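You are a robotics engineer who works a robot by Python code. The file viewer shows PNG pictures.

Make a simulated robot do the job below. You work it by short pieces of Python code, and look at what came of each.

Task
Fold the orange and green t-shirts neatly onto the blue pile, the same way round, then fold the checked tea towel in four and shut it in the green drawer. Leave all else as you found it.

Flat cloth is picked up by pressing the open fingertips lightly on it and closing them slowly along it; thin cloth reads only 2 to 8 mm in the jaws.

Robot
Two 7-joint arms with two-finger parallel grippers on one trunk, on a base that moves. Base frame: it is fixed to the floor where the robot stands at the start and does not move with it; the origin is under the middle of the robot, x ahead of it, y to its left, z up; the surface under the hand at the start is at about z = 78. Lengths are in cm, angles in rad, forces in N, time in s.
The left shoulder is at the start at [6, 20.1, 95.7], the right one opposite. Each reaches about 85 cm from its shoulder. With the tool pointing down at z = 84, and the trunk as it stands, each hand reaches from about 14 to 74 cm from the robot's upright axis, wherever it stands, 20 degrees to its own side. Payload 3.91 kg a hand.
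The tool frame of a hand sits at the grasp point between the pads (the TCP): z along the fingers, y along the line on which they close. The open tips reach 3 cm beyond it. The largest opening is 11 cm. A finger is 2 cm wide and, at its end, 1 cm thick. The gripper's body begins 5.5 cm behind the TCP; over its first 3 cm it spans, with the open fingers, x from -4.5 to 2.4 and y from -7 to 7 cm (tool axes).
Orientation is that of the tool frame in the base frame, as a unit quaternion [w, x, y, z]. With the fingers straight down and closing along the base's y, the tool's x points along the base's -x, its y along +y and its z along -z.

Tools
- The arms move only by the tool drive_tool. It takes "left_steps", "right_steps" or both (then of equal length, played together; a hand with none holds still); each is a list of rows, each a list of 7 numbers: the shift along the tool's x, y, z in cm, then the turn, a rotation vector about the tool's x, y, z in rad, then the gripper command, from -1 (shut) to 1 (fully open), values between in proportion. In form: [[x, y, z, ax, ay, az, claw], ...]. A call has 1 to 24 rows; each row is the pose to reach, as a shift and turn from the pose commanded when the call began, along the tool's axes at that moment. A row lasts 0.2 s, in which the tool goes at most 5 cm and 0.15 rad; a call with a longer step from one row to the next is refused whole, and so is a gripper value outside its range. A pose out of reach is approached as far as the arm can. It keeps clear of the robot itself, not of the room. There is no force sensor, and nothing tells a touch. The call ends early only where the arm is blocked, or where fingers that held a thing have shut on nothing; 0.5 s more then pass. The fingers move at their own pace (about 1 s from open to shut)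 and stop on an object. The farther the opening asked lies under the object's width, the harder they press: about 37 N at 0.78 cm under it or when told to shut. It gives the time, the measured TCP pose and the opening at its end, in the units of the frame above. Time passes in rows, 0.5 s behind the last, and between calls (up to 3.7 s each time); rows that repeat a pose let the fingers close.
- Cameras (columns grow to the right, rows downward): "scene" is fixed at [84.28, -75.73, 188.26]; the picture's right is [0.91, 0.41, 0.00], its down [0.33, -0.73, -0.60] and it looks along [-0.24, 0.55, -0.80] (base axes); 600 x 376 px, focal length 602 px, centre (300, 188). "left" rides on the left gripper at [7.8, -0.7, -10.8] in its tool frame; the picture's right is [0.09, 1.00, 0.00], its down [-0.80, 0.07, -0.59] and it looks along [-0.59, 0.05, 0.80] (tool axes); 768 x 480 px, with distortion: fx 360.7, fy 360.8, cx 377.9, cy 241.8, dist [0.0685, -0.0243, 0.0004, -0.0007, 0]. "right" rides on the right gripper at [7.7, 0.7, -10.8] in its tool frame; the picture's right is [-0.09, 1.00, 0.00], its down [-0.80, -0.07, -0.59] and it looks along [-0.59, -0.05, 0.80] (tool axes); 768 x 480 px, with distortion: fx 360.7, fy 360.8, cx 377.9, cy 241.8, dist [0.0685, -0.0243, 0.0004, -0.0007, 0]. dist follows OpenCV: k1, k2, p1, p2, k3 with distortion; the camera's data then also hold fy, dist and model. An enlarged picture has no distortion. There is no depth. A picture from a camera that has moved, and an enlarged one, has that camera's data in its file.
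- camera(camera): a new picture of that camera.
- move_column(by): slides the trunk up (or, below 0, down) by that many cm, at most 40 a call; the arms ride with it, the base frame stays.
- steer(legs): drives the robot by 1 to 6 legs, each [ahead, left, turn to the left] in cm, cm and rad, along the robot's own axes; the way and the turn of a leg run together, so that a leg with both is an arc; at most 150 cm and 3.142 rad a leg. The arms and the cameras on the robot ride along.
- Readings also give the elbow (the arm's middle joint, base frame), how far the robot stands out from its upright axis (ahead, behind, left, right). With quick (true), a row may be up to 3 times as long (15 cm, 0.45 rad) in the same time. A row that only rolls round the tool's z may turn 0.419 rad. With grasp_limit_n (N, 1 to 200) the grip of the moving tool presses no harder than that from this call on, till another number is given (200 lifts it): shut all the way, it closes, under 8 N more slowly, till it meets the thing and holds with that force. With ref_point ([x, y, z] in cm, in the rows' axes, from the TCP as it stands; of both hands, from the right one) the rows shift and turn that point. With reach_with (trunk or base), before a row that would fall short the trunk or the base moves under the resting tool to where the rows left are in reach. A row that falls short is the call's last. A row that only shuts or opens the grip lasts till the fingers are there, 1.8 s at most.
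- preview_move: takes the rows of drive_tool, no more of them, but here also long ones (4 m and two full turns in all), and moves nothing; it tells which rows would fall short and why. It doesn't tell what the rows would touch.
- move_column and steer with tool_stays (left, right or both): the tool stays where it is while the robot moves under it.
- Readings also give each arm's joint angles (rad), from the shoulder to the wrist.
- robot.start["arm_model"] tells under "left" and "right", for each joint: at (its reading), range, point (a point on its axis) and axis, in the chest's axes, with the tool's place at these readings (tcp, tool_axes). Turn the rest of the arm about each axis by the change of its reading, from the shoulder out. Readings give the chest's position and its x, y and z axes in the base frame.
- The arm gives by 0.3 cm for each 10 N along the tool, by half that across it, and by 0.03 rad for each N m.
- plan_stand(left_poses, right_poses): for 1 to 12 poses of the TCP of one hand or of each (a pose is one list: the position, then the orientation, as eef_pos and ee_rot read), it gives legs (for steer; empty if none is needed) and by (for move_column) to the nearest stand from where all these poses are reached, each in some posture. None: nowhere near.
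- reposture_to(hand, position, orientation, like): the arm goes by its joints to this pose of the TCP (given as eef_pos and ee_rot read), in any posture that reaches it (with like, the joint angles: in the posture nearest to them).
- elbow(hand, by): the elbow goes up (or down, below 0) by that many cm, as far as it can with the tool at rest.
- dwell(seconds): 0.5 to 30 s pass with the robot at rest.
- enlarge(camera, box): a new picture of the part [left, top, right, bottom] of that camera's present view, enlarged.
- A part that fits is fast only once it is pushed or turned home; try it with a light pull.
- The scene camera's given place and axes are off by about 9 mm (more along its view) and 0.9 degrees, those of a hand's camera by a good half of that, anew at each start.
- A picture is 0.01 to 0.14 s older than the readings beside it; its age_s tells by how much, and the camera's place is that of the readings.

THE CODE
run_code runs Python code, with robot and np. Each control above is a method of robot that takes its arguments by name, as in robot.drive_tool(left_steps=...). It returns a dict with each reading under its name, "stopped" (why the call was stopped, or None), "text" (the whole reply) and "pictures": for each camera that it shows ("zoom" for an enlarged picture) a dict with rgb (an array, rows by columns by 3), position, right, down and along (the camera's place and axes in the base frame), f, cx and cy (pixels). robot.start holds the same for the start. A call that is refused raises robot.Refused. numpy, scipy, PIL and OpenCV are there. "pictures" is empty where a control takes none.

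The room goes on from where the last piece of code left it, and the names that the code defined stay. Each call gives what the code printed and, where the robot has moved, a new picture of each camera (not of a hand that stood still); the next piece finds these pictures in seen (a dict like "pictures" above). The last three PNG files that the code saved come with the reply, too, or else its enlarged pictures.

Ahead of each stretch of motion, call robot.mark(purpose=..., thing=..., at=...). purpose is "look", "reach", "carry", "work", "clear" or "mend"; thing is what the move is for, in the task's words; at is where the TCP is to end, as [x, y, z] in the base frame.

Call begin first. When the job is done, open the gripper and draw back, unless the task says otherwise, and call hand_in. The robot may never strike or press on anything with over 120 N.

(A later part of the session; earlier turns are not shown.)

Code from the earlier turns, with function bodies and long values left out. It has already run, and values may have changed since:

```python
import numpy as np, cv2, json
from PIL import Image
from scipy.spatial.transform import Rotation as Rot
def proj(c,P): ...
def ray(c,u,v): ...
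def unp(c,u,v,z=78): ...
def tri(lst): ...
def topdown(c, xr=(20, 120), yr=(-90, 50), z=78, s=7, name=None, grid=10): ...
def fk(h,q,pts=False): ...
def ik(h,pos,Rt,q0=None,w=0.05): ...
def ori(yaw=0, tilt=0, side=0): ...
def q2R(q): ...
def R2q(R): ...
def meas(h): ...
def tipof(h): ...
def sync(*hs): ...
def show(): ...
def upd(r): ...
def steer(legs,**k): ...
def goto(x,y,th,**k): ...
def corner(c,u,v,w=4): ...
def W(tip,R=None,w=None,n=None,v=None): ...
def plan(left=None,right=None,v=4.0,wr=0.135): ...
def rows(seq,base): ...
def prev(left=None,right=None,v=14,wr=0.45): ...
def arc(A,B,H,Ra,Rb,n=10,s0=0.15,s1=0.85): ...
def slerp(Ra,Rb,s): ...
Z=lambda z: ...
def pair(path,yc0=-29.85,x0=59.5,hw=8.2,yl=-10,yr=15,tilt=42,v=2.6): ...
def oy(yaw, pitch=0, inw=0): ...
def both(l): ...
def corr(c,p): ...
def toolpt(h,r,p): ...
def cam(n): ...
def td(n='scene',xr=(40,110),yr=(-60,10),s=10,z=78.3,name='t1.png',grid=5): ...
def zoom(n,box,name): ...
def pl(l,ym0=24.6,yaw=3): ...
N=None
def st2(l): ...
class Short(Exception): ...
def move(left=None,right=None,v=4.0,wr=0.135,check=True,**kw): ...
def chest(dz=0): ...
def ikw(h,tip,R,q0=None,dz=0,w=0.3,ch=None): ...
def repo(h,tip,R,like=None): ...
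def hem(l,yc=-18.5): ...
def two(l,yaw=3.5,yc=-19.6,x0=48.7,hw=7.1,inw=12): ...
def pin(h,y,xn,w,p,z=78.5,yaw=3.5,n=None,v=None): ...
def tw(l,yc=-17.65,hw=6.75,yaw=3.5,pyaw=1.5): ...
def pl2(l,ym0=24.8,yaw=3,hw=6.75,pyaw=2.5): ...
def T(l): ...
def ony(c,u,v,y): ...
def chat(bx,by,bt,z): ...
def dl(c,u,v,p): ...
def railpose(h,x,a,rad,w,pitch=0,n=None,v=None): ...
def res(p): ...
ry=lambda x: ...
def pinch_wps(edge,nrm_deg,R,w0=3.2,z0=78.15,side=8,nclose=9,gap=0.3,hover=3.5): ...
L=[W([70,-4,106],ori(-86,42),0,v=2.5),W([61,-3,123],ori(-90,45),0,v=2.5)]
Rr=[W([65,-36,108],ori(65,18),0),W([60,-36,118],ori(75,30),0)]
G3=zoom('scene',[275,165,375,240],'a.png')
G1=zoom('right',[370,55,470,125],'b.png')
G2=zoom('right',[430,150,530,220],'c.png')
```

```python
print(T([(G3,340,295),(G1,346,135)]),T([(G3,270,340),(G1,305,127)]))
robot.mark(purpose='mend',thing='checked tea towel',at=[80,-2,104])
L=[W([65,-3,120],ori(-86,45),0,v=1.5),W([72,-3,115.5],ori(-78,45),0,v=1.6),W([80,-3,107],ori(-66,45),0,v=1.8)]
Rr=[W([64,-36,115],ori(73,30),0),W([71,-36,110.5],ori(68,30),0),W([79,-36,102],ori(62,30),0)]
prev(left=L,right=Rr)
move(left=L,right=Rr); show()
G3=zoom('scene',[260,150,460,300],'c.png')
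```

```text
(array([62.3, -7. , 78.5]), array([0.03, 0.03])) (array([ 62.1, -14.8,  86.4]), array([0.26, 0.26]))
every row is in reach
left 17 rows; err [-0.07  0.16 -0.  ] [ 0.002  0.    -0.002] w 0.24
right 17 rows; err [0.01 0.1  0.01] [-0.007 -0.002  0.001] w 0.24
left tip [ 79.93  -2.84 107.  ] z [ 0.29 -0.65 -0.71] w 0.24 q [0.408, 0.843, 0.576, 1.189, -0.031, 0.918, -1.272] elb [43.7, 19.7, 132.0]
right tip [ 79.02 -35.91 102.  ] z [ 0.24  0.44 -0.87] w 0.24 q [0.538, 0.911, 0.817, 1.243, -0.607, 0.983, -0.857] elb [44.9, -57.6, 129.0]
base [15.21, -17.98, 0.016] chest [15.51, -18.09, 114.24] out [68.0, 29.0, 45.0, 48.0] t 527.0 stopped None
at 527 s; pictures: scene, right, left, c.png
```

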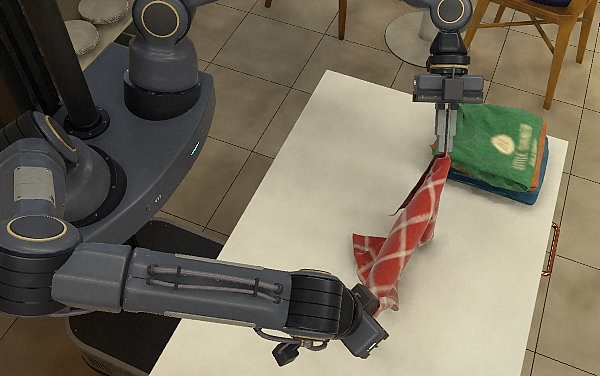

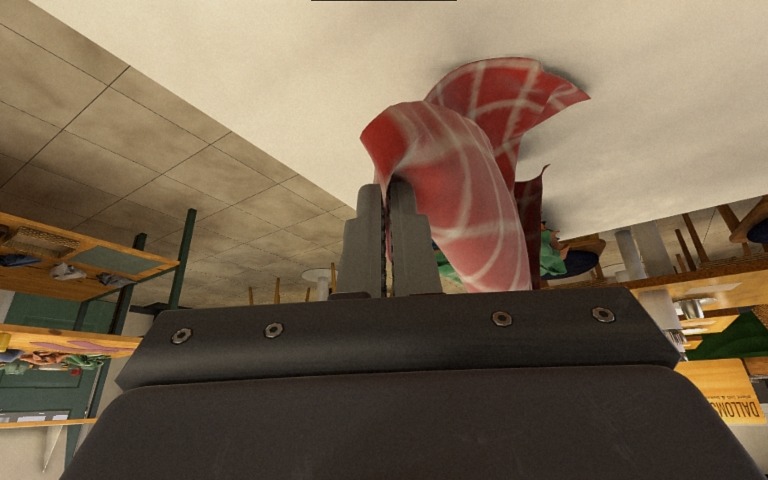

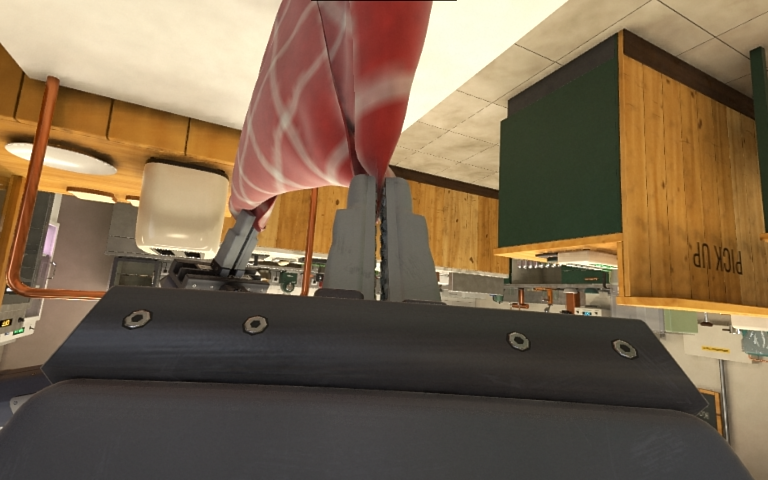

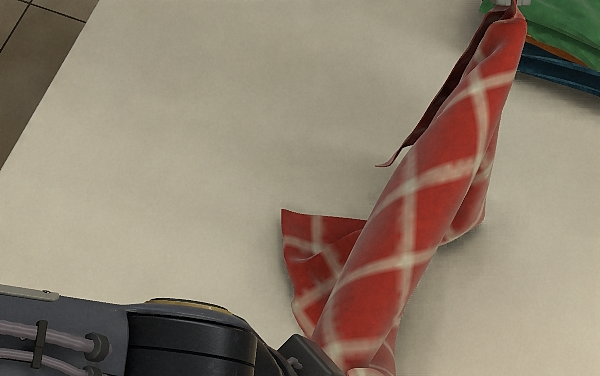

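```python
print(np.round(unp(G3,282,210,78.4),1))
robot.mark(purpose='reach',thing='checked tea towel',at=[67,-9,90])
L=[W([85,-4,101],ori(-55,46),0,v=1.6),W([88,-5,90],ori(-48,44),0,v=2),W([88,-5,89.5],ori(-48,44),3.3,n=3),W([85,-2,97],ori(-55,38),3.3,v=3)]
prev(left=L)
try: move(left=L)
except Short as e: print(e)
show()
G3=zoom('scene',[300,170,480,305],'c.png')
```

```text
[67.1 -7.5 78.4]
every row is in reach
left 17 rows; err [-0.07  0.24 -0.01] [-0.003 -0.001  0.003] w 3.27
left tip [84.94 -1.77 96.99] z [ 0.36 -0.51 -0.79] w 3.27 q [0.295, 1.026, 0.387, 1.066, -0.098, 0.75, -1.122] elb [48.19, 16.5, 127.8]
right tip [ 79.05 -35.93 102.  ] z [ 0.24  0.44 -0.87] w 0.24 q [0.538, 0.911, 0.817, 1.241, -0.606, 0.984, -0.857] elb [44.9, -57.6, 129.0]
base [15.21, -17.98, 0.016] chest [15.53, -18.1, 114.24] out [73.0, 29.0, 42.0, 48.0] t 531.0 stopped None
at 531 s; pictures: scene, left, c.png
```

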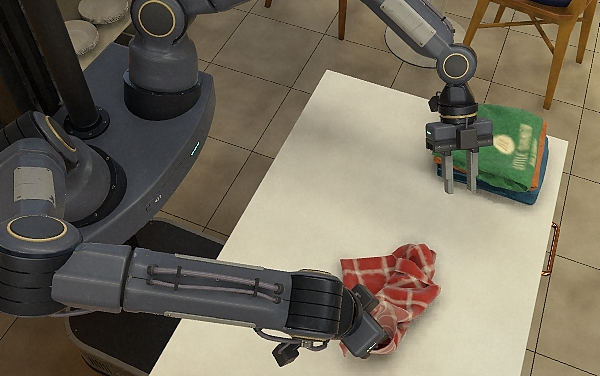

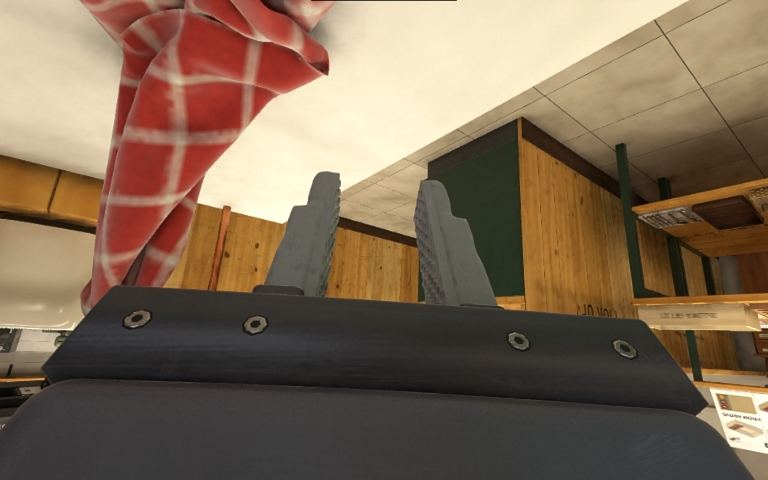

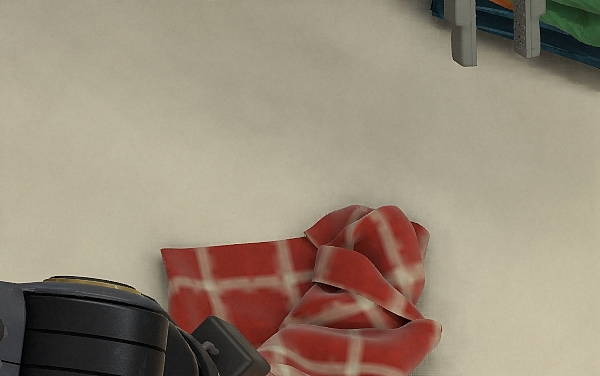

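```python
c2=unp(G3,161,249,78.4); s2=unp(G3,305,237,78.4); l2=unp(G3,168,312,78.4); print(c2,s2,l2)
es=(s2-c2)[:2]; es/=np.linalg.norm(es); el=(l2-c2)[:2]; el/=np.linalg.norm(el); print(np.degrees(np.arctan2(es[1],es[0])),np.degrees(np.arctan2(el[1],el[0])))
nd=np.degrees(np.arctan2(el[1],el[0]))+90
app,clo=pinch_wps(c2[:2]+el*1.7,nd,ori(nd-90,10,5),w0=3.2,z0=78.05,side=5,hover=4)
robot.mark(purpose='reach',thing='checked tea towel',at=[68,-15,82])
L=[W([74,-8,91],ori(-62,20,3),3.2),app[0]]
prev(left=L); move(left=L); show()
G2=zoom('left',[280,60,520,210],'b.png')
```

```text
[ 67.05730652 -14.45168344  78.4       ] [76.44476878 -8.90359523 78.4       ] [ 69.52236998 -19.07144371  78.4       ]
30.583530738736908 -61.916011194378484
every row is in reach
left 8 rows; err [-0.13  0.1  -0.  ] [0.002 0.001 0.   ] w 3.27
left tip [ 68.87 -15.23  82.19] z [ 0.16 -0.11 -0.98] w 3.27 q [-0.354, 1.15, -0.141, 1.513, -0.351, 0.419, -0.499] elb [49.9, -2.6, 130.9]
right tip [ 79.03 -35.99 102.01] z [ 0.23  0.44 -0.87] w 0.24 q [0.538, 0.911, 0.817, 1.241, -0.606, 0.984, -0.857] elb [44.9, -57.6, 129.0]
base [15.21, -17.98, 0.016] chest [15.51, -18.19, 114.24] out [67.0, 29.0, 29.0, 48.0] t 533.1 stopped None
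at 533 s; pictures: scene, left, b.png
```

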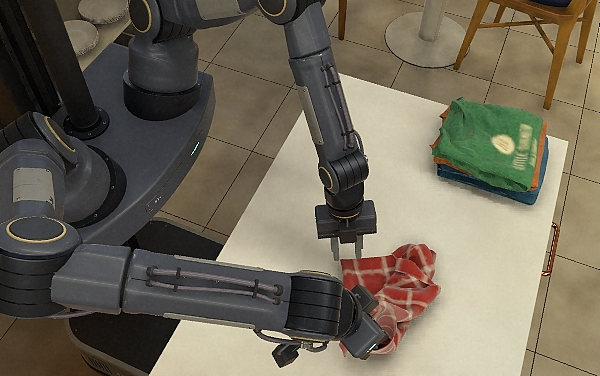

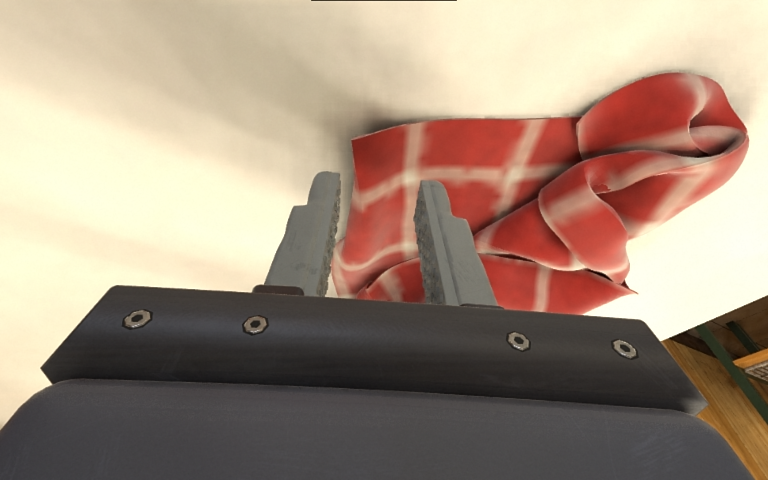

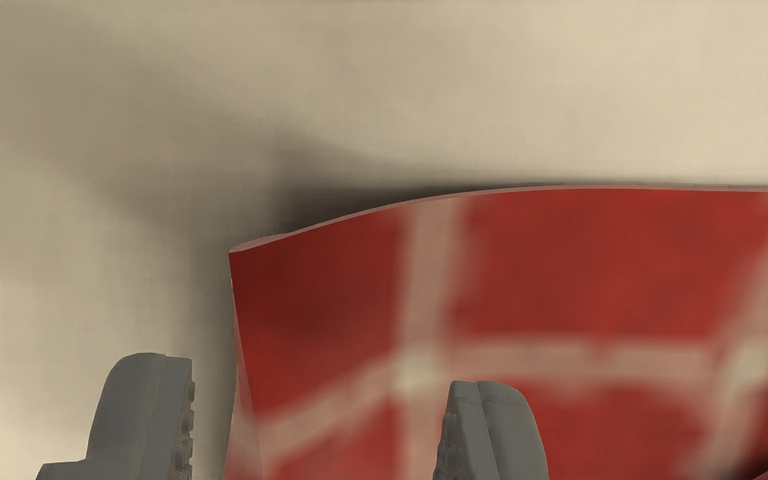

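```python
G3=zoom('scene',[325,240,425,310],'a.png')
G2b=zoom('left',[300,100,420,300],'c.png')
```

```text
at 533 s; pictures: a.png, c.png
```

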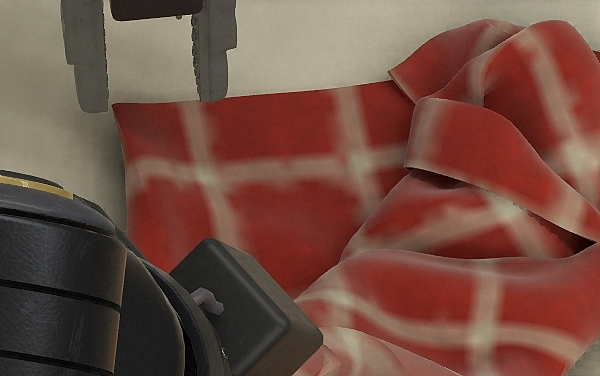

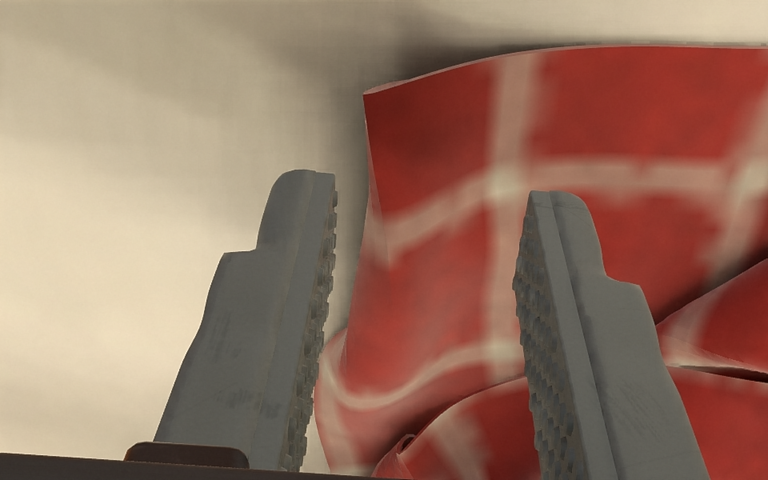

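```python
for nm,a,b in (('tip',(112,104),(365,95)),('s1 at fold',(130,166),(380,238)),('x1 s1',(205,172),(505,185)),('x1 edge',(190,101),(515,55)),('x2 s1',(358,163),(745,180)),('x2 edge',(345,88),(768,48))):
    print(nm,T([(G3,)+a,(G2b,)+b]))
```

```text
tip (array([ 67.3, -14.9,  79.3]), array([0.09, 0.09]))
s1 at fold (array([ 69. , -17.4,  79.9]), array([0.14, 0.14]))
x1 s1 (array([ 71.4, -15.7,  78.4]), array([0.06, 0.06]))
x1 edge (array([ 69.7, -13. ,  78.4]), array([0.01, 0.01]))
x2 s1 (array([ 76.5, -12.7,  78.2]), array([0.04, 0.04]))
x2 edge (array([ 74.7, -10. ,  78. ]), array([0.36, 0.36]))
at 533 s; pictures: none, as the robot has not moved
```

```python
app,clo=pinch_wps([68.25,-16.3],31,ori(-59,10,5),w0=3.2,z0=78.05,side=5,hover=2.5,gap=0.4)
robot.mark(purpose='reach',thing='checked tea towel',at=[70,-14.5,81])
move(left=app+clo); show()
G2=zoom('left',[280,100,480,225],'b.png')
```

```text
left 16 rows; err [-0.08  0.07  0.24] [0.004 0.    0.004] w 0.27
left tip [ 70.57 -14.78  78.29] z [ 0.16 -0.1  -0.98] w 0.27 q [-0.321, 1.264, -0.157, 1.408, -0.342, 0.398, -0.475] elb [51.5, -3.3, 127.3]
right tip [ 79.02 -36.02 101.98] z [ 0.23  0.44 -0.87] w 0.24 q [0.538, 0.913, 0.817, 1.241, -0.606, 0.984, -0.859] elb [44.9, -57.6, 129.0]
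base [15.21, -17.98, 0.016] chest [15.48, -18.19, 114.24] out [67.0, 29.0, 29.0, 48.0] t 536.3 stopped None
at 536 s; pictures: scene, left, b.png
```

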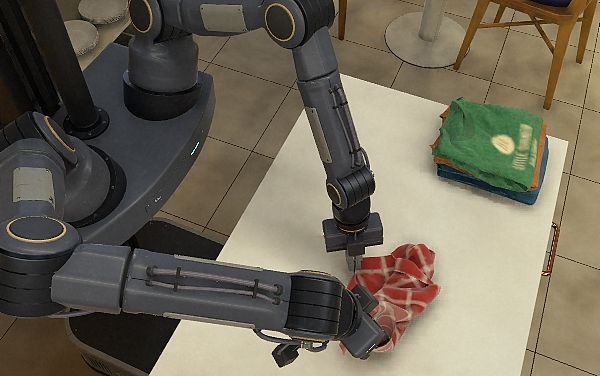

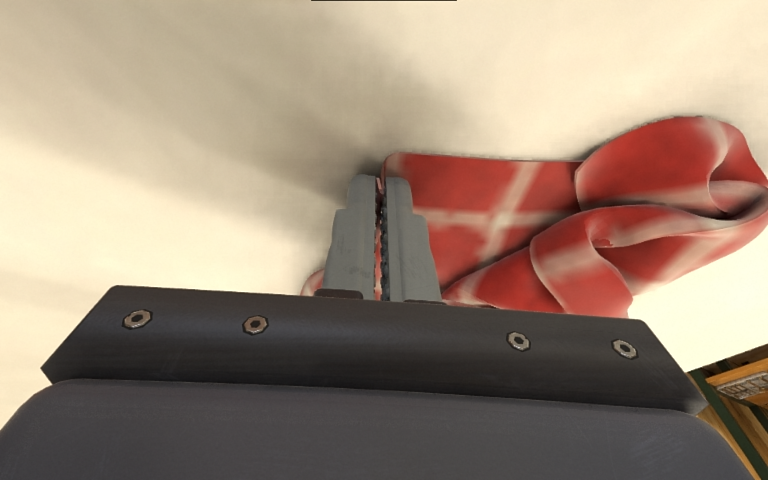

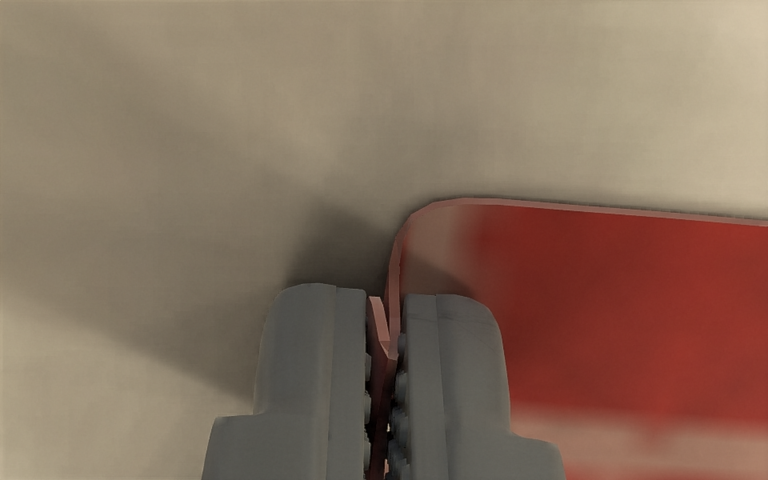

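```python
robot.mark(purpose='work',thing='checked tea towel',at=[64,-22,121])
L=[W([71.5,-13,88],ori(-65,10,3),0,v=2.5),W([71,-6,104],ori(-78,15),0,v=3),W([64,1.5,118],ori(-90,22),0,v=3)]
Rr=[W([78,-37,104],ori(62,28),0),W([73,-41,111],ori(66,25),0),W([64,-45.5,118],ori(72,22),0)]
prev(left=L,right=Rr)
move(left=L,right=Rr); show()
G3=zoom('scene',[170,40,470,376],'c.png')
```

```text
every row is in reach
left 17 rows; err [-0.05  0.07  0.07] [-0.002 -0.001  0.   ] w 0.27
right 17 rows; err [ 0.07  0.15 -0.01] [0.001 0.001 0.003] w 0.24
left tip [ 63.95   1.56 118.07] z [ 0.   -0.38 -0.93] w 0.27 q [0.175, 0.382, 0.307, 1.354, -0.077, 1.422, -1.466] elb [33.0, 15.2, 142.9]
right tip [ 64.06 -45.35 117.99] z [ 0.11  0.36 -0.93] w 0.24 q [0.892, 0.403, 1.038, 1.401, -0.346, 1.405, -1.14] elb [30.3, -58.3, 139.8]
base [15.21, -17.98, 0.016] chest [15.4, -18.12, 114.13] out [55.0, 29.0, 40.0, 48.0] t 540.2 stopped None
at 540 s; pictures: scene, right, left, c.png
```

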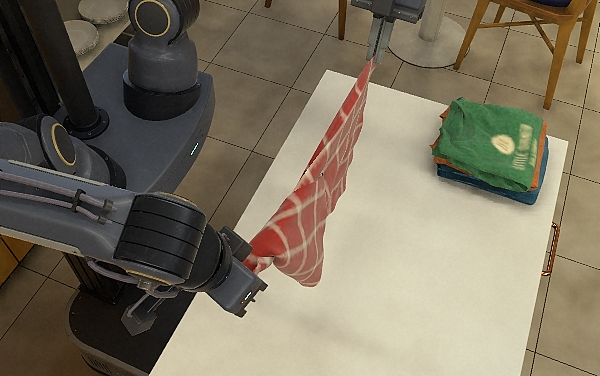

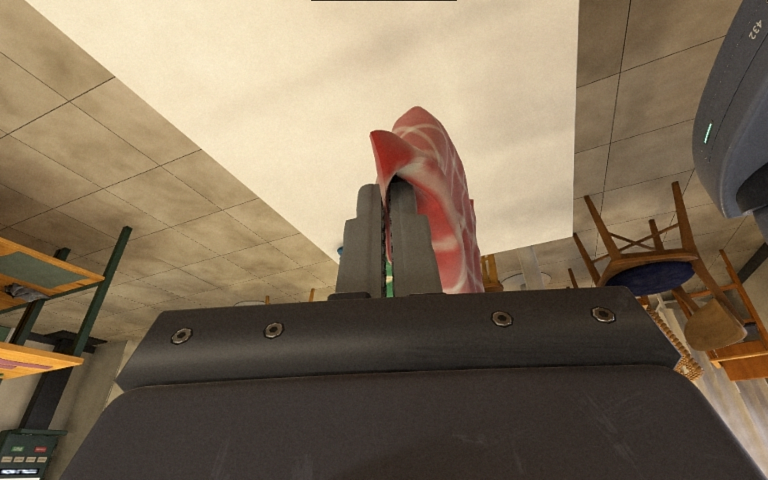

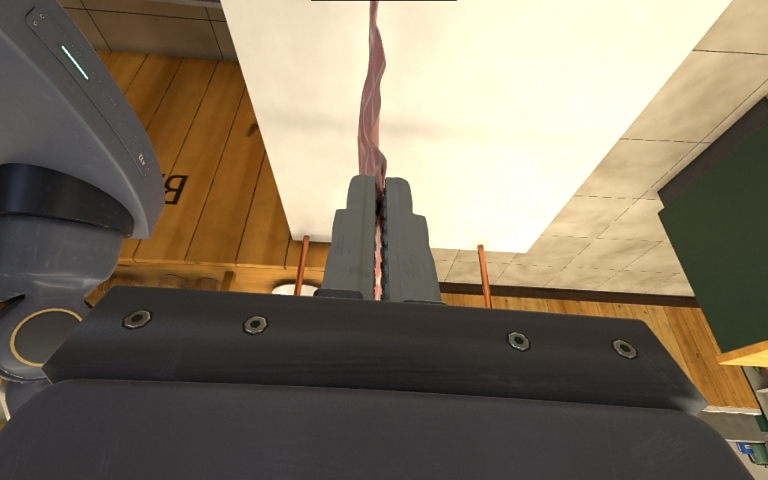

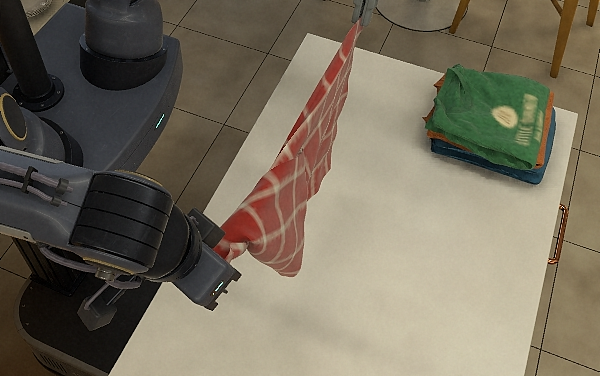

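```python
def onx(c,x,yr,zr,s,name):
    ys=np.arange(yr[1],yr[0],-1/s); zs=np.arange(zr[1],zr[0],-1/s); Y,Z_=np.meshgrid(ys,zs); P=np.stack([np.full_like(Y,x),Y,Z_],-1)-c['position']
    a=P@c['along']; u=c['cx']+c['f']*(P@c['right'])/a; v=c['cy']+c['f']*(P@c['down'])/a
    im=cv2.remap(np.ascontiguousarray(c['rgb']),u.astype('f4'),v.astype('f4'),cv2.INTER_CUBIC)
    for y in range(int(yr[0]),int(yr[1])+1,10):
        k=int((yr[1]-y)*s); cv2.line(im,(k,0),(k,im.shape[0]),(0,255,255),1); cv2.putText(im,str(y),(k+2,12),0,0.4,(0,0,255))
    for z in range(int(zr[0]),int(zr[1])+1,10):
        k=int((zr[1]-z)*s); cv2.line(im,(0,k),(im.shape[1],k),(0,255,255),1); cv2.putText(im,str(z),(2,k+12),0,0.4,(0,0,255))
    Image.fromarray(im).save(name)
onx(G3,64,(-50,10),(70,125),12,'a.png')
H1=zoom('scene',[240,160,360,300],'b.png')
H2=zoom('scene',[280,50,400,230],'c.png')
```

```text
at 543 s; pictures: a.png, b.png, c.png
```

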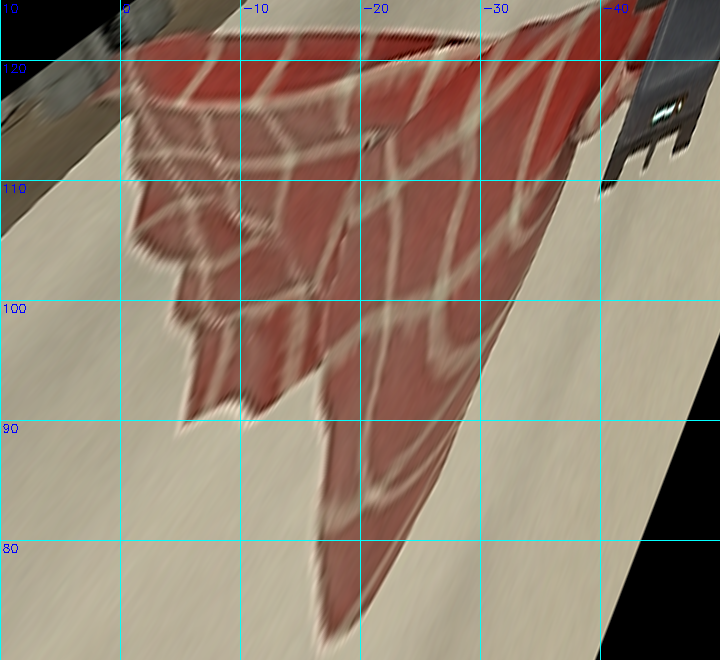

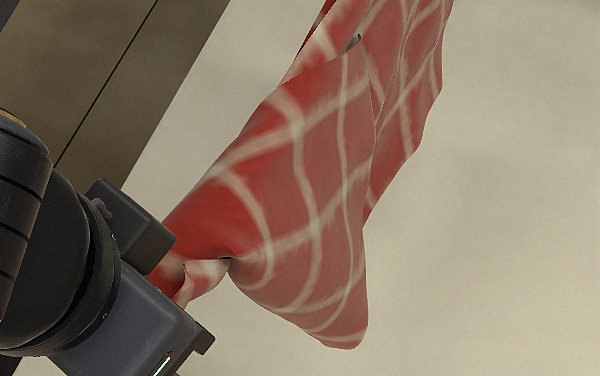

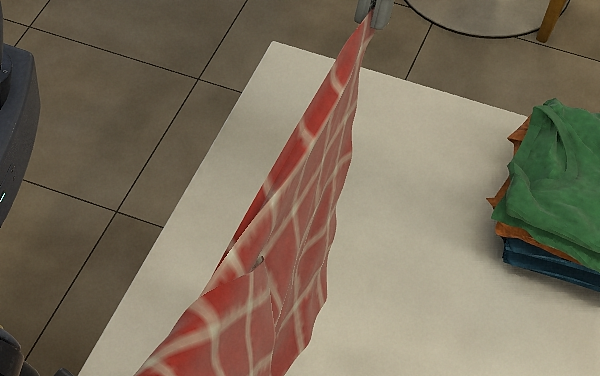

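```python
H1=zoom('scene',[275,155,345,215],'a.png')
H2=zoom('right',[350,90,520,300],'b.png')
H3=zoom('left',[300,0,460,200],'c.png')
```

```text
at 543 s; pictures: a.png, b.png, c.png
```

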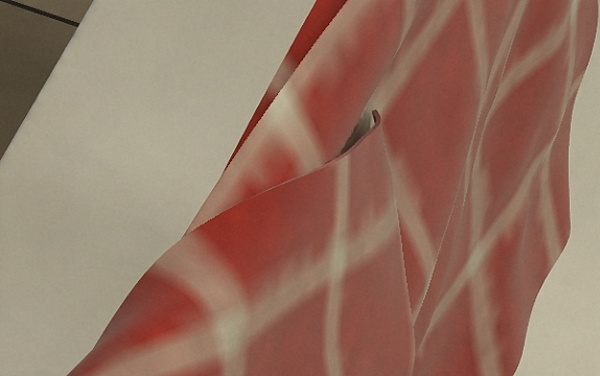

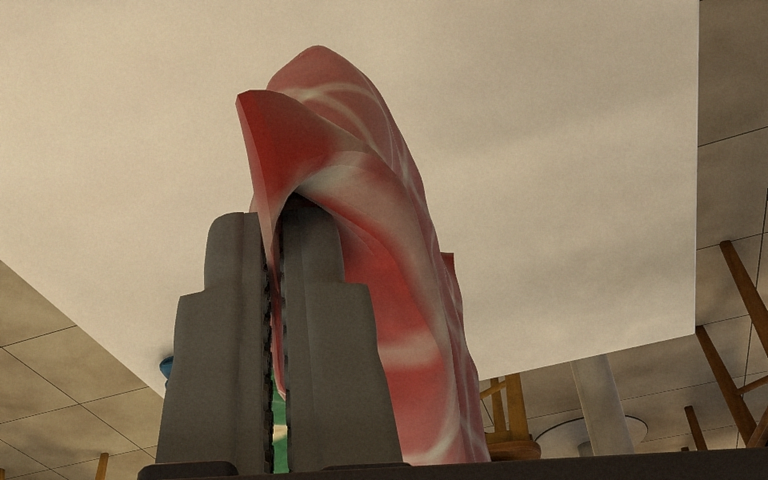

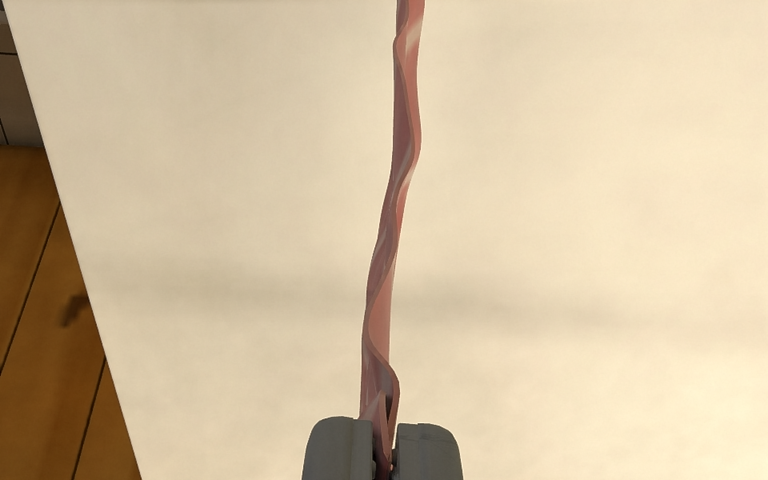

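```python
def yo(yaw,inw=0,pitch=0):
    # yaw first, then lean in world axes: inw>0 fingers toward +y, pitch>0 fingers toward +x
    return Rot.from_euler('y',-pitch,degrees=True).as_matrix()@Rot.from_euler('x',inw,degrees=True).as_matrix()@ori(yaw)
robot.mark(purpose='mend',thing='checked tea towel',at=[66,-46,123])
L=[W([65,2,119],ori(-90,22),0),W([66,2.5,120],ori(-90,22),0)]
Rr=[W([65,-45.5,119],yo(20,18,0),0),W([66,-45.5,120],yo(-40,14,-8),0)]
prev(left=L,right=Rr+[W([66,-45.5,120],yo(-105,10,-8),0)])
move(left=L,right=Rr,wr=0.148); show()
H1=zoom('scene',[200,40,420,330],'b.png')
```

```text
every row is in reach
left 15 rows; err [-0.07 -0.3   0.06] [-0.013 -0.002 -0.005] w 0.27
right 15 rows; err [0.04 0.65 0.07] [0.018 0.006 0.012] w 0.27
left tip [ 65.93   2.16 120.07] z [ 0.   -0.39 -0.92] w 0.27 q [0.161, 0.435, 0.309, 1.213, -0.08, 1.513, -1.468] elb [34.7, 15.1, 142.2]
right tip [ 66.02 -44.81 120.08] z [-0.14  0.26 -0.96] w 0.27 q [0.365, 0.543, 0.559, 1.016, -0.349, 1.796, 0.838] elb [38.19, -53.6, 139.2]
base [15.21, -17.98, 0.016] chest [15.47, -18.09, 114.16] out [58.0, 29.0, 40.0, 43.0] t 546.4 stopped None
at 546 s; pictures: scene, right, left, b.png
```

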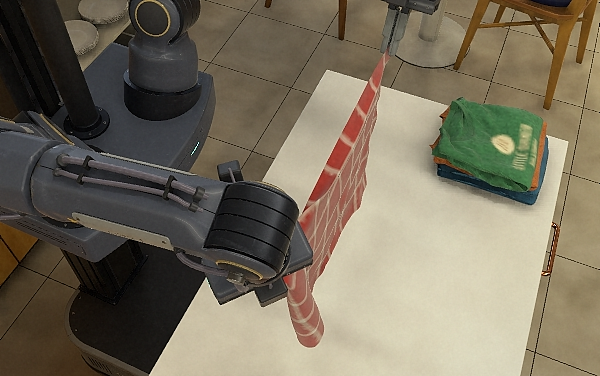

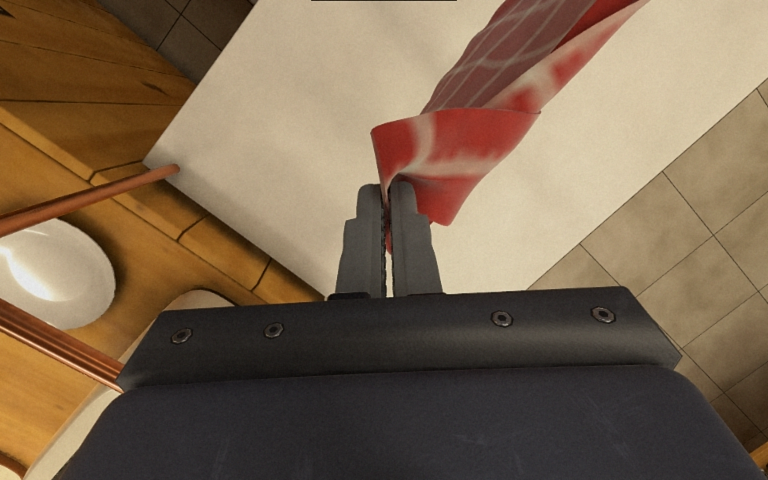

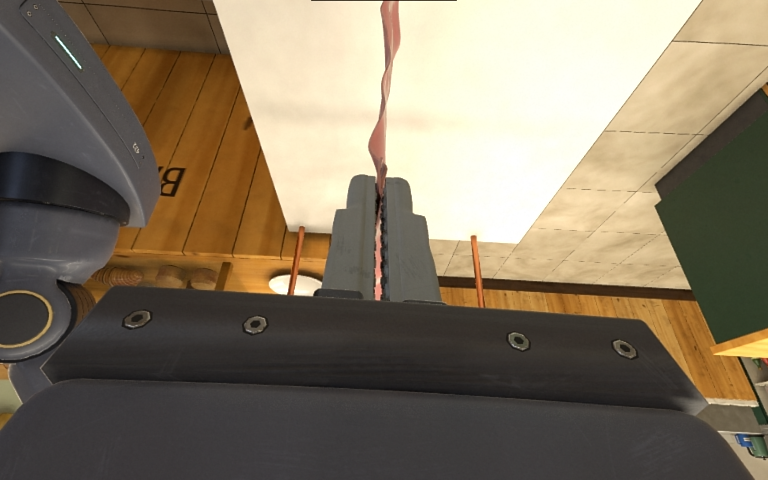

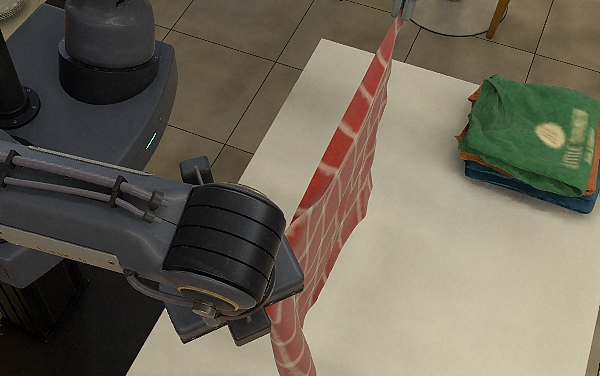

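```python
robot.mark(purpose='mend',thing='checked tea towel',at=[70,-43,123])
L=[W([67,1.5,120],ori(-90,22),0),W([70,1.5,120],ori(-90,22),0)]
Rr=[W([67,-43.8,120],yo(-55,14,-6),0),W([70,-42.6,120],yo(-130,10,0),0)]
prev(left=L,right=Rr)
move(left=L,right=Rr,wr=0.148); show()
H1=zoom('scene',[220,40,440,376],'b.png')
```

```text
every row is in reach
left 11 rows; err [-0.06  0.21  0.01] [-0.    -0.003  0.001] w 0.27
right 11 rows; err [0.02 0.17 0.07] [-0.003  0.002  0.002] w 0.24
left tip [ 69.95   1.71 120.01] z [ 0.   -0.37 -0.93] w 0.27 q [0.108, 0.565, 0.298, 1.023, -0.124, 1.573, -1.443] elb [38.6, 14.1, 140.3]
right tip [ 70.01 -42.44 120.06] z [-0.    0.17 -0.99] w 0.24 q [0.11, 0.529, 0.251, 1.012, -0.305, 1.628, 2.379] elb [38.8, -49.6, 141.0]
base [15.21, -17.98, 0.016] chest [15.48, -18.09, 114.19] out [62.0, 29.0, 39.0, 39.0] t 549.8 stopped None
at 550 s; pictures: scene, right, left, b.png
```

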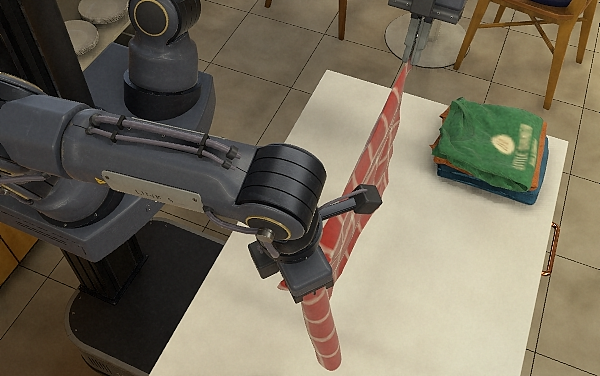

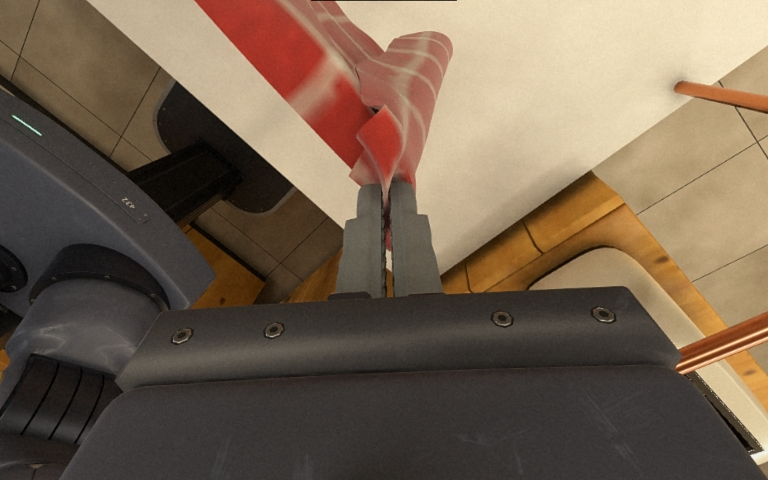

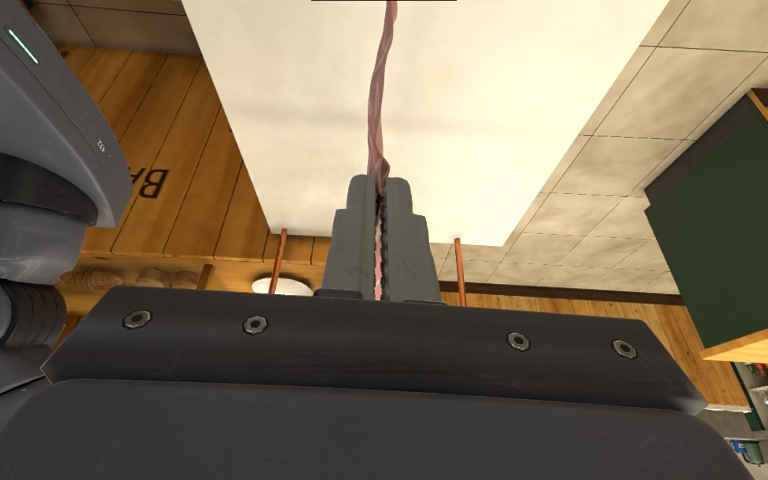

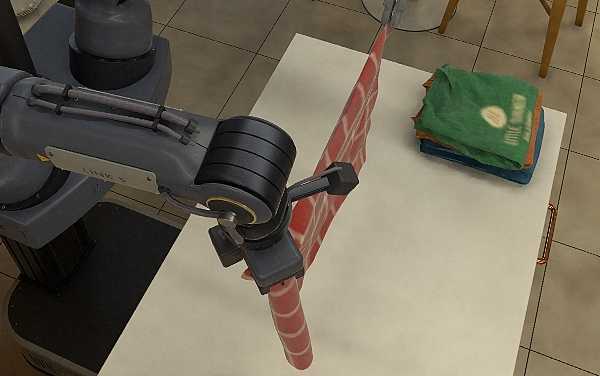

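```python
H2=zoom('right',[280,0,500,200],'a.png')
H3=zoom('scene',[290,270,370,376],'c.png')
```

```text
at 554 s; pictures: a.png, c.png
```

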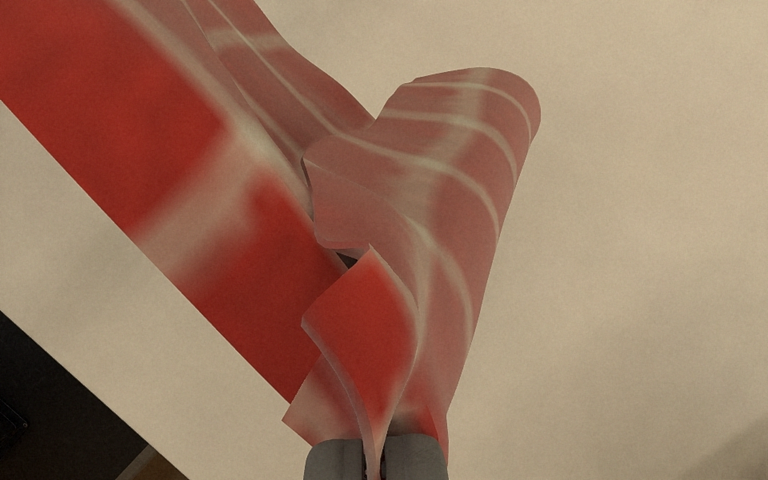

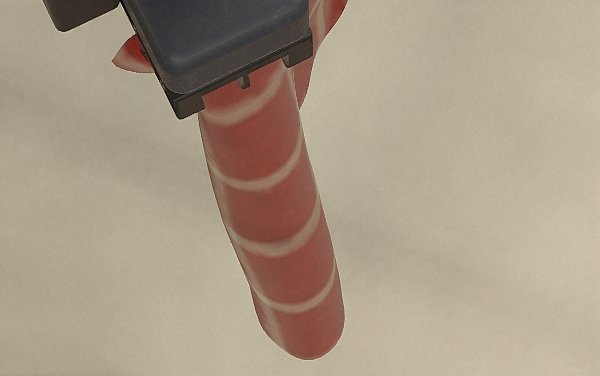

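```python
def tl(l,yl=1.5,yr=-42.9,psi=-130):
    L=[];Rr=[]
    for x,z,p,w,n,v in l:
        L.append(W([x,yl,z],yo(-90,-14,p),w,n,v)); Rr.append(W([x,yr,z],yo(psi,8,p),w,n,v))
    return dict(left=L,right=Rr)
robot.mark(purpose='work',thing='checked tea towel',at=[52,-21,84])
a=tl([(80,117,14,0,N,2.5),(90,113,30,0,N,2.0),(90,112,30,0,2,N),(83,107,24,0,N,2.2),(74,99.5,18,0,N,2.4),(64,89,18,0,N,2.6),(57,82.5,20,0,N,2.2),(52,80.5,20,0,N,1.5)])
prev(**a)
```

```text
every row is in reach
at 554 s; pictures: scene
```

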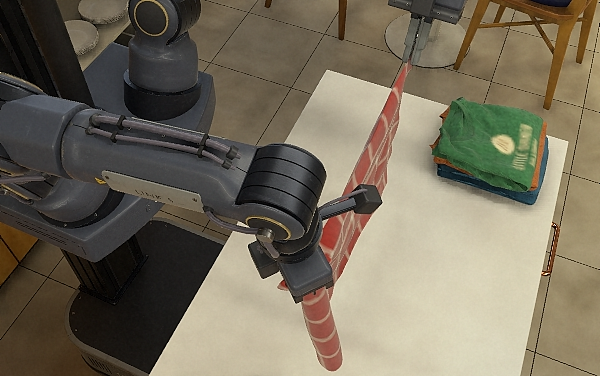

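```python
print(T([(H3,305,358),(H2,505,72)]))
move(**tl([(80,117.5,14,0,N,2.5),(90,115,30,0,N,2.0)])); show()
H1=zoom('scene',[360,80,600,376],'b.png')
```

```text
(array([ 76.1, -39.8,  87.4]), array([0.69, 0.69]))
left 11 rows; err [-0.04  0.15 -0.  ] [ 0.003  0.006 -0.003] w 0.27
right 11 rows; err [0.03 0.18 0.02] [0.001 0.002 0.001] w 0.24
left tip [ 89.94   1.66 114.99] z [ 0.48 -0.24 -0.84] w 0.27 q [0.028, 0.906, 0.255, 0.675, -0.33, 1.091, -1.587] elb [47.3, 10.5, 133.5]
right tip [ 90.02 -42.72 115.01] z [ 0.49  0.14 -0.86] w 0.24 q [0.113, 0.846, 0.257, 0.723, -0.419, 1.08, 2.265] elb [46.9, -48.0, 134.3]
base [15.21, -17.98, 0.016] chest [15.55, -18.1, 114.17] out [76.0, 29.0, 35.0, 38.0] t 557.7 stopped None
at 558 s; pictures: scene, right, left, b.png
```

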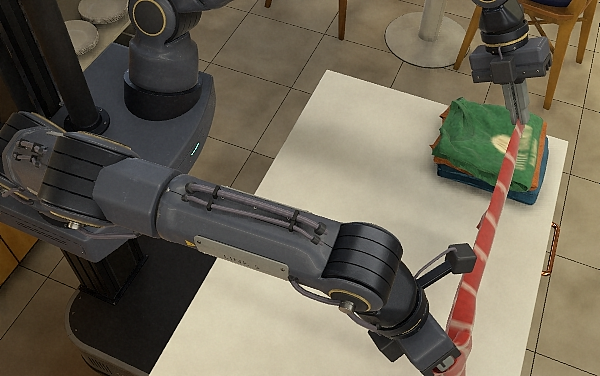

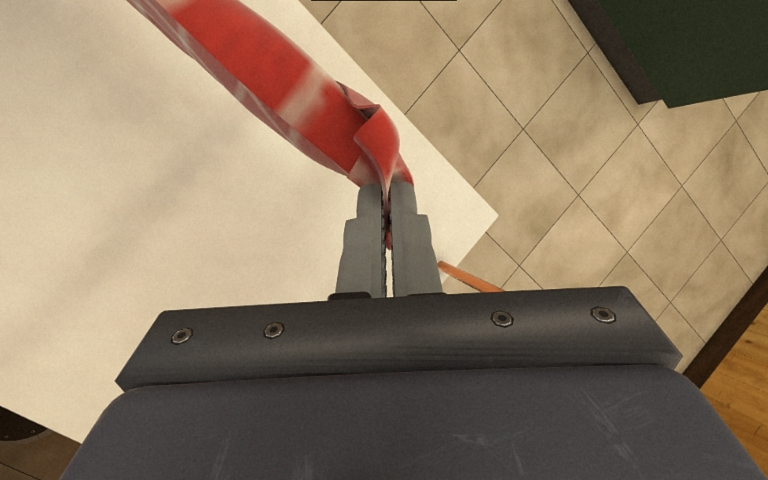

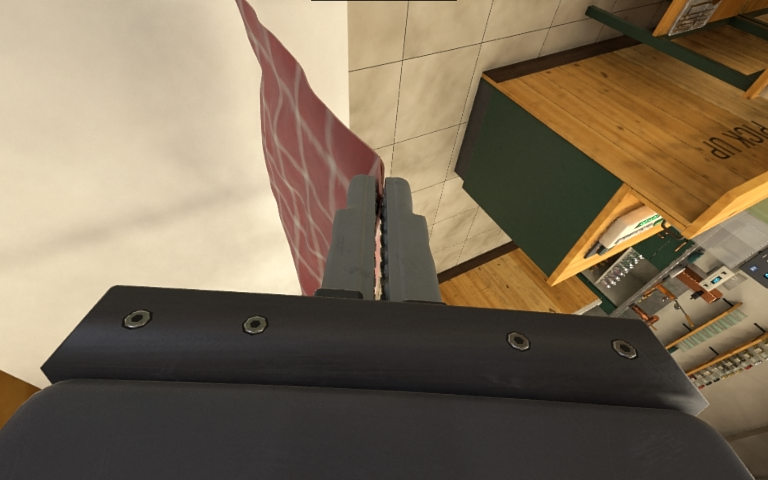

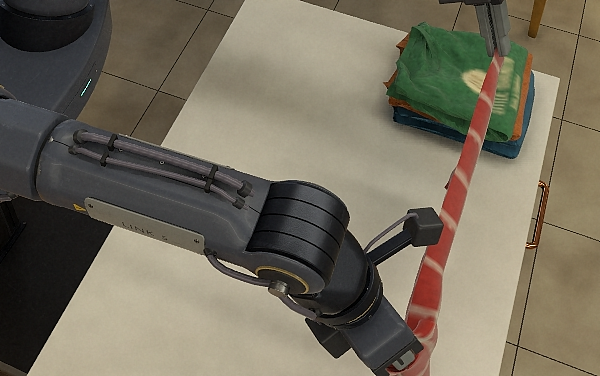

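```python
a=tl([(89.5,112.6,30,0,2,N),(80,106.5,24,0,N,3.0),(72,99.5,18,0,N,2.8),(63,89.5,16,0,N,2.8),(57,83,14,0,N,2.2),(52,80.6,14,0,N,1.5)])
move(**a); show()
td('scene',(42,95),(-55,10),11,78.4,'t1.png',5)
```

```text
left 24 rows; err [-0.11  0.14  0.1 ] [-0.005 -0.003 -0.003] w 0.27
right 24 rows; err [0.05 0.13 0.06] [-0.     0.001 -0.005] w 0.24
left tip [51.9   1.63 80.7 ] z [ 0.24 -0.25 -0.94] w 0.27 q [0.157, 0.866, -0.178, 2.248, -0.478, -0.244, -1.44] elb [46.1, 13.9, 133.4]
right tip [ 52.05 -42.78  80.66] z [ 0.24  0.14 -0.96] w 0.24 q [0.122, 0.836, -0.36, 2.251, -0.602, -0.265, 2.51] elb [46.7, -48.3, 134.4]
base [15.21, -17.98, 0.016] chest [15.43, -18.09, 114.16] out [41.0, 29.0, 38.0, 37.0] t 566.2 stopped None
at 566 s; pictures: scene, right, left, t1.png
```

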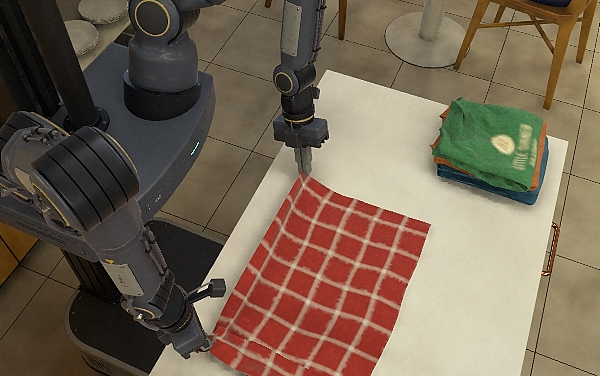

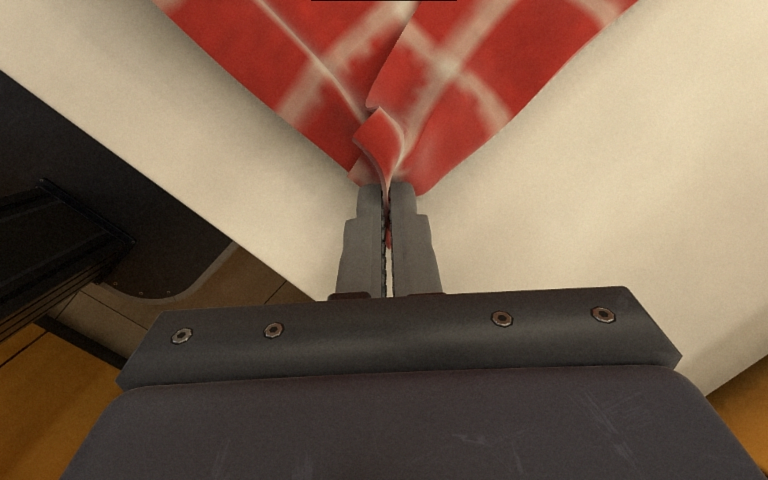

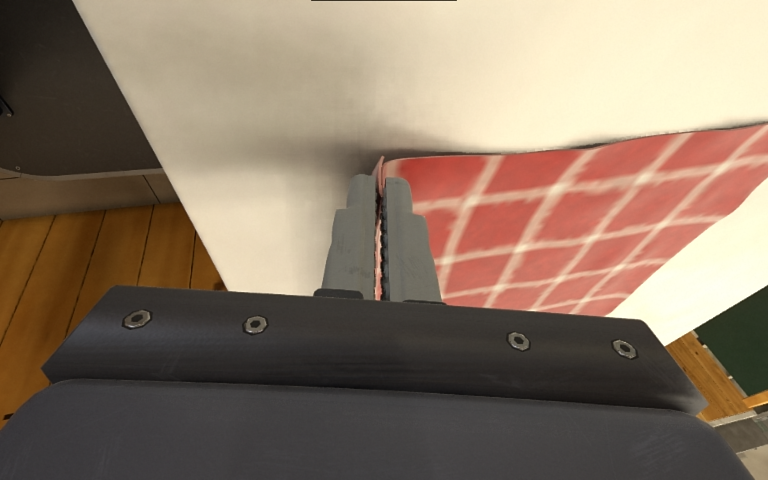

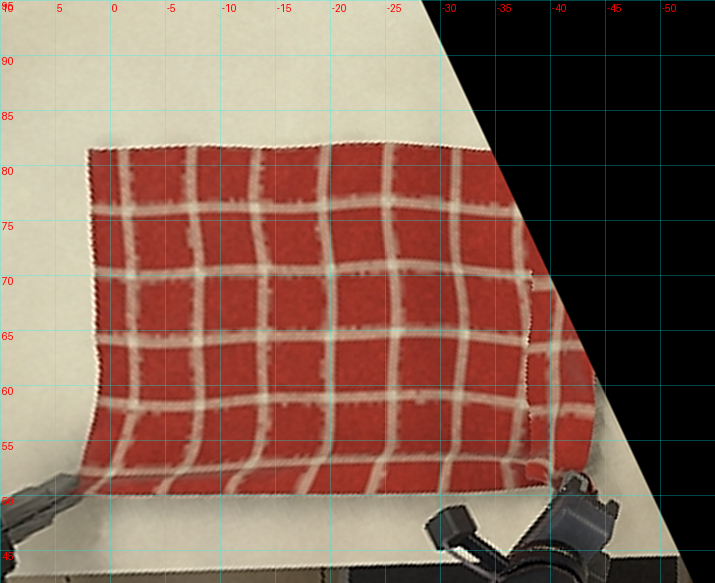

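```python
robot.mark(purpose='work',thing='checked tea towel',at=[60,-38,92])
L=[W([51.5,1.6,79.3],yo(-90,-14,14),0,n=2)]
Rr=[W([51.5,-42.9,78.9],yo(-130,8,14),0,n=2),W([51.5,-42.9,78.9],yo(-130,8,14),2.6,n=3),W([51,-43,84],yo(-125,6,12),3.5,v=2),W([60,-39,89],yo(-90,0,6),10)]
prev(left=L,right=Rr)
try: move(left=L,right=Rr)
except Short as e: print(e)
show()
td('right',(42,90),(-60,-20),16,78.4,'t1.png',5)
H2=zoom('scene',[180,300,330,376],'b.png')
```

```text
every row is in reach
left 13 rows; err [-0.15  0.16  0.07] [-0.002 -0.003 -0.003] w 0.27
right 13 rows; err [0.05 0.19 0.05] [-0.004  0.001 -0.   ] w 9.96
left tip [51.36  1.76 79.37] z [ 0.24 -0.24 -0.94] w 0.27 q [0.162, 0.915, -0.199, 2.244, -0.478, -0.295, -1.452] elb [47.1, 13.8, 132.1]
right tip [ 60.05 -38.82  89.05] z [ 0.1  -0.   -0.99] w 9.96 q [-0.007, 0.675, -0.07, 1.976, -0.724, 0.469, 2.175] elb [42.9, -46.6, 139.0]
base [15.21, -17.98, 0.016] chest [15.44, -18.07, 114.17] out [51.0, 29.0, 38.0, 35.0] t 574.7 stopped None
at 575 s; pictures: scene, right, left, t1.png, b.png
```

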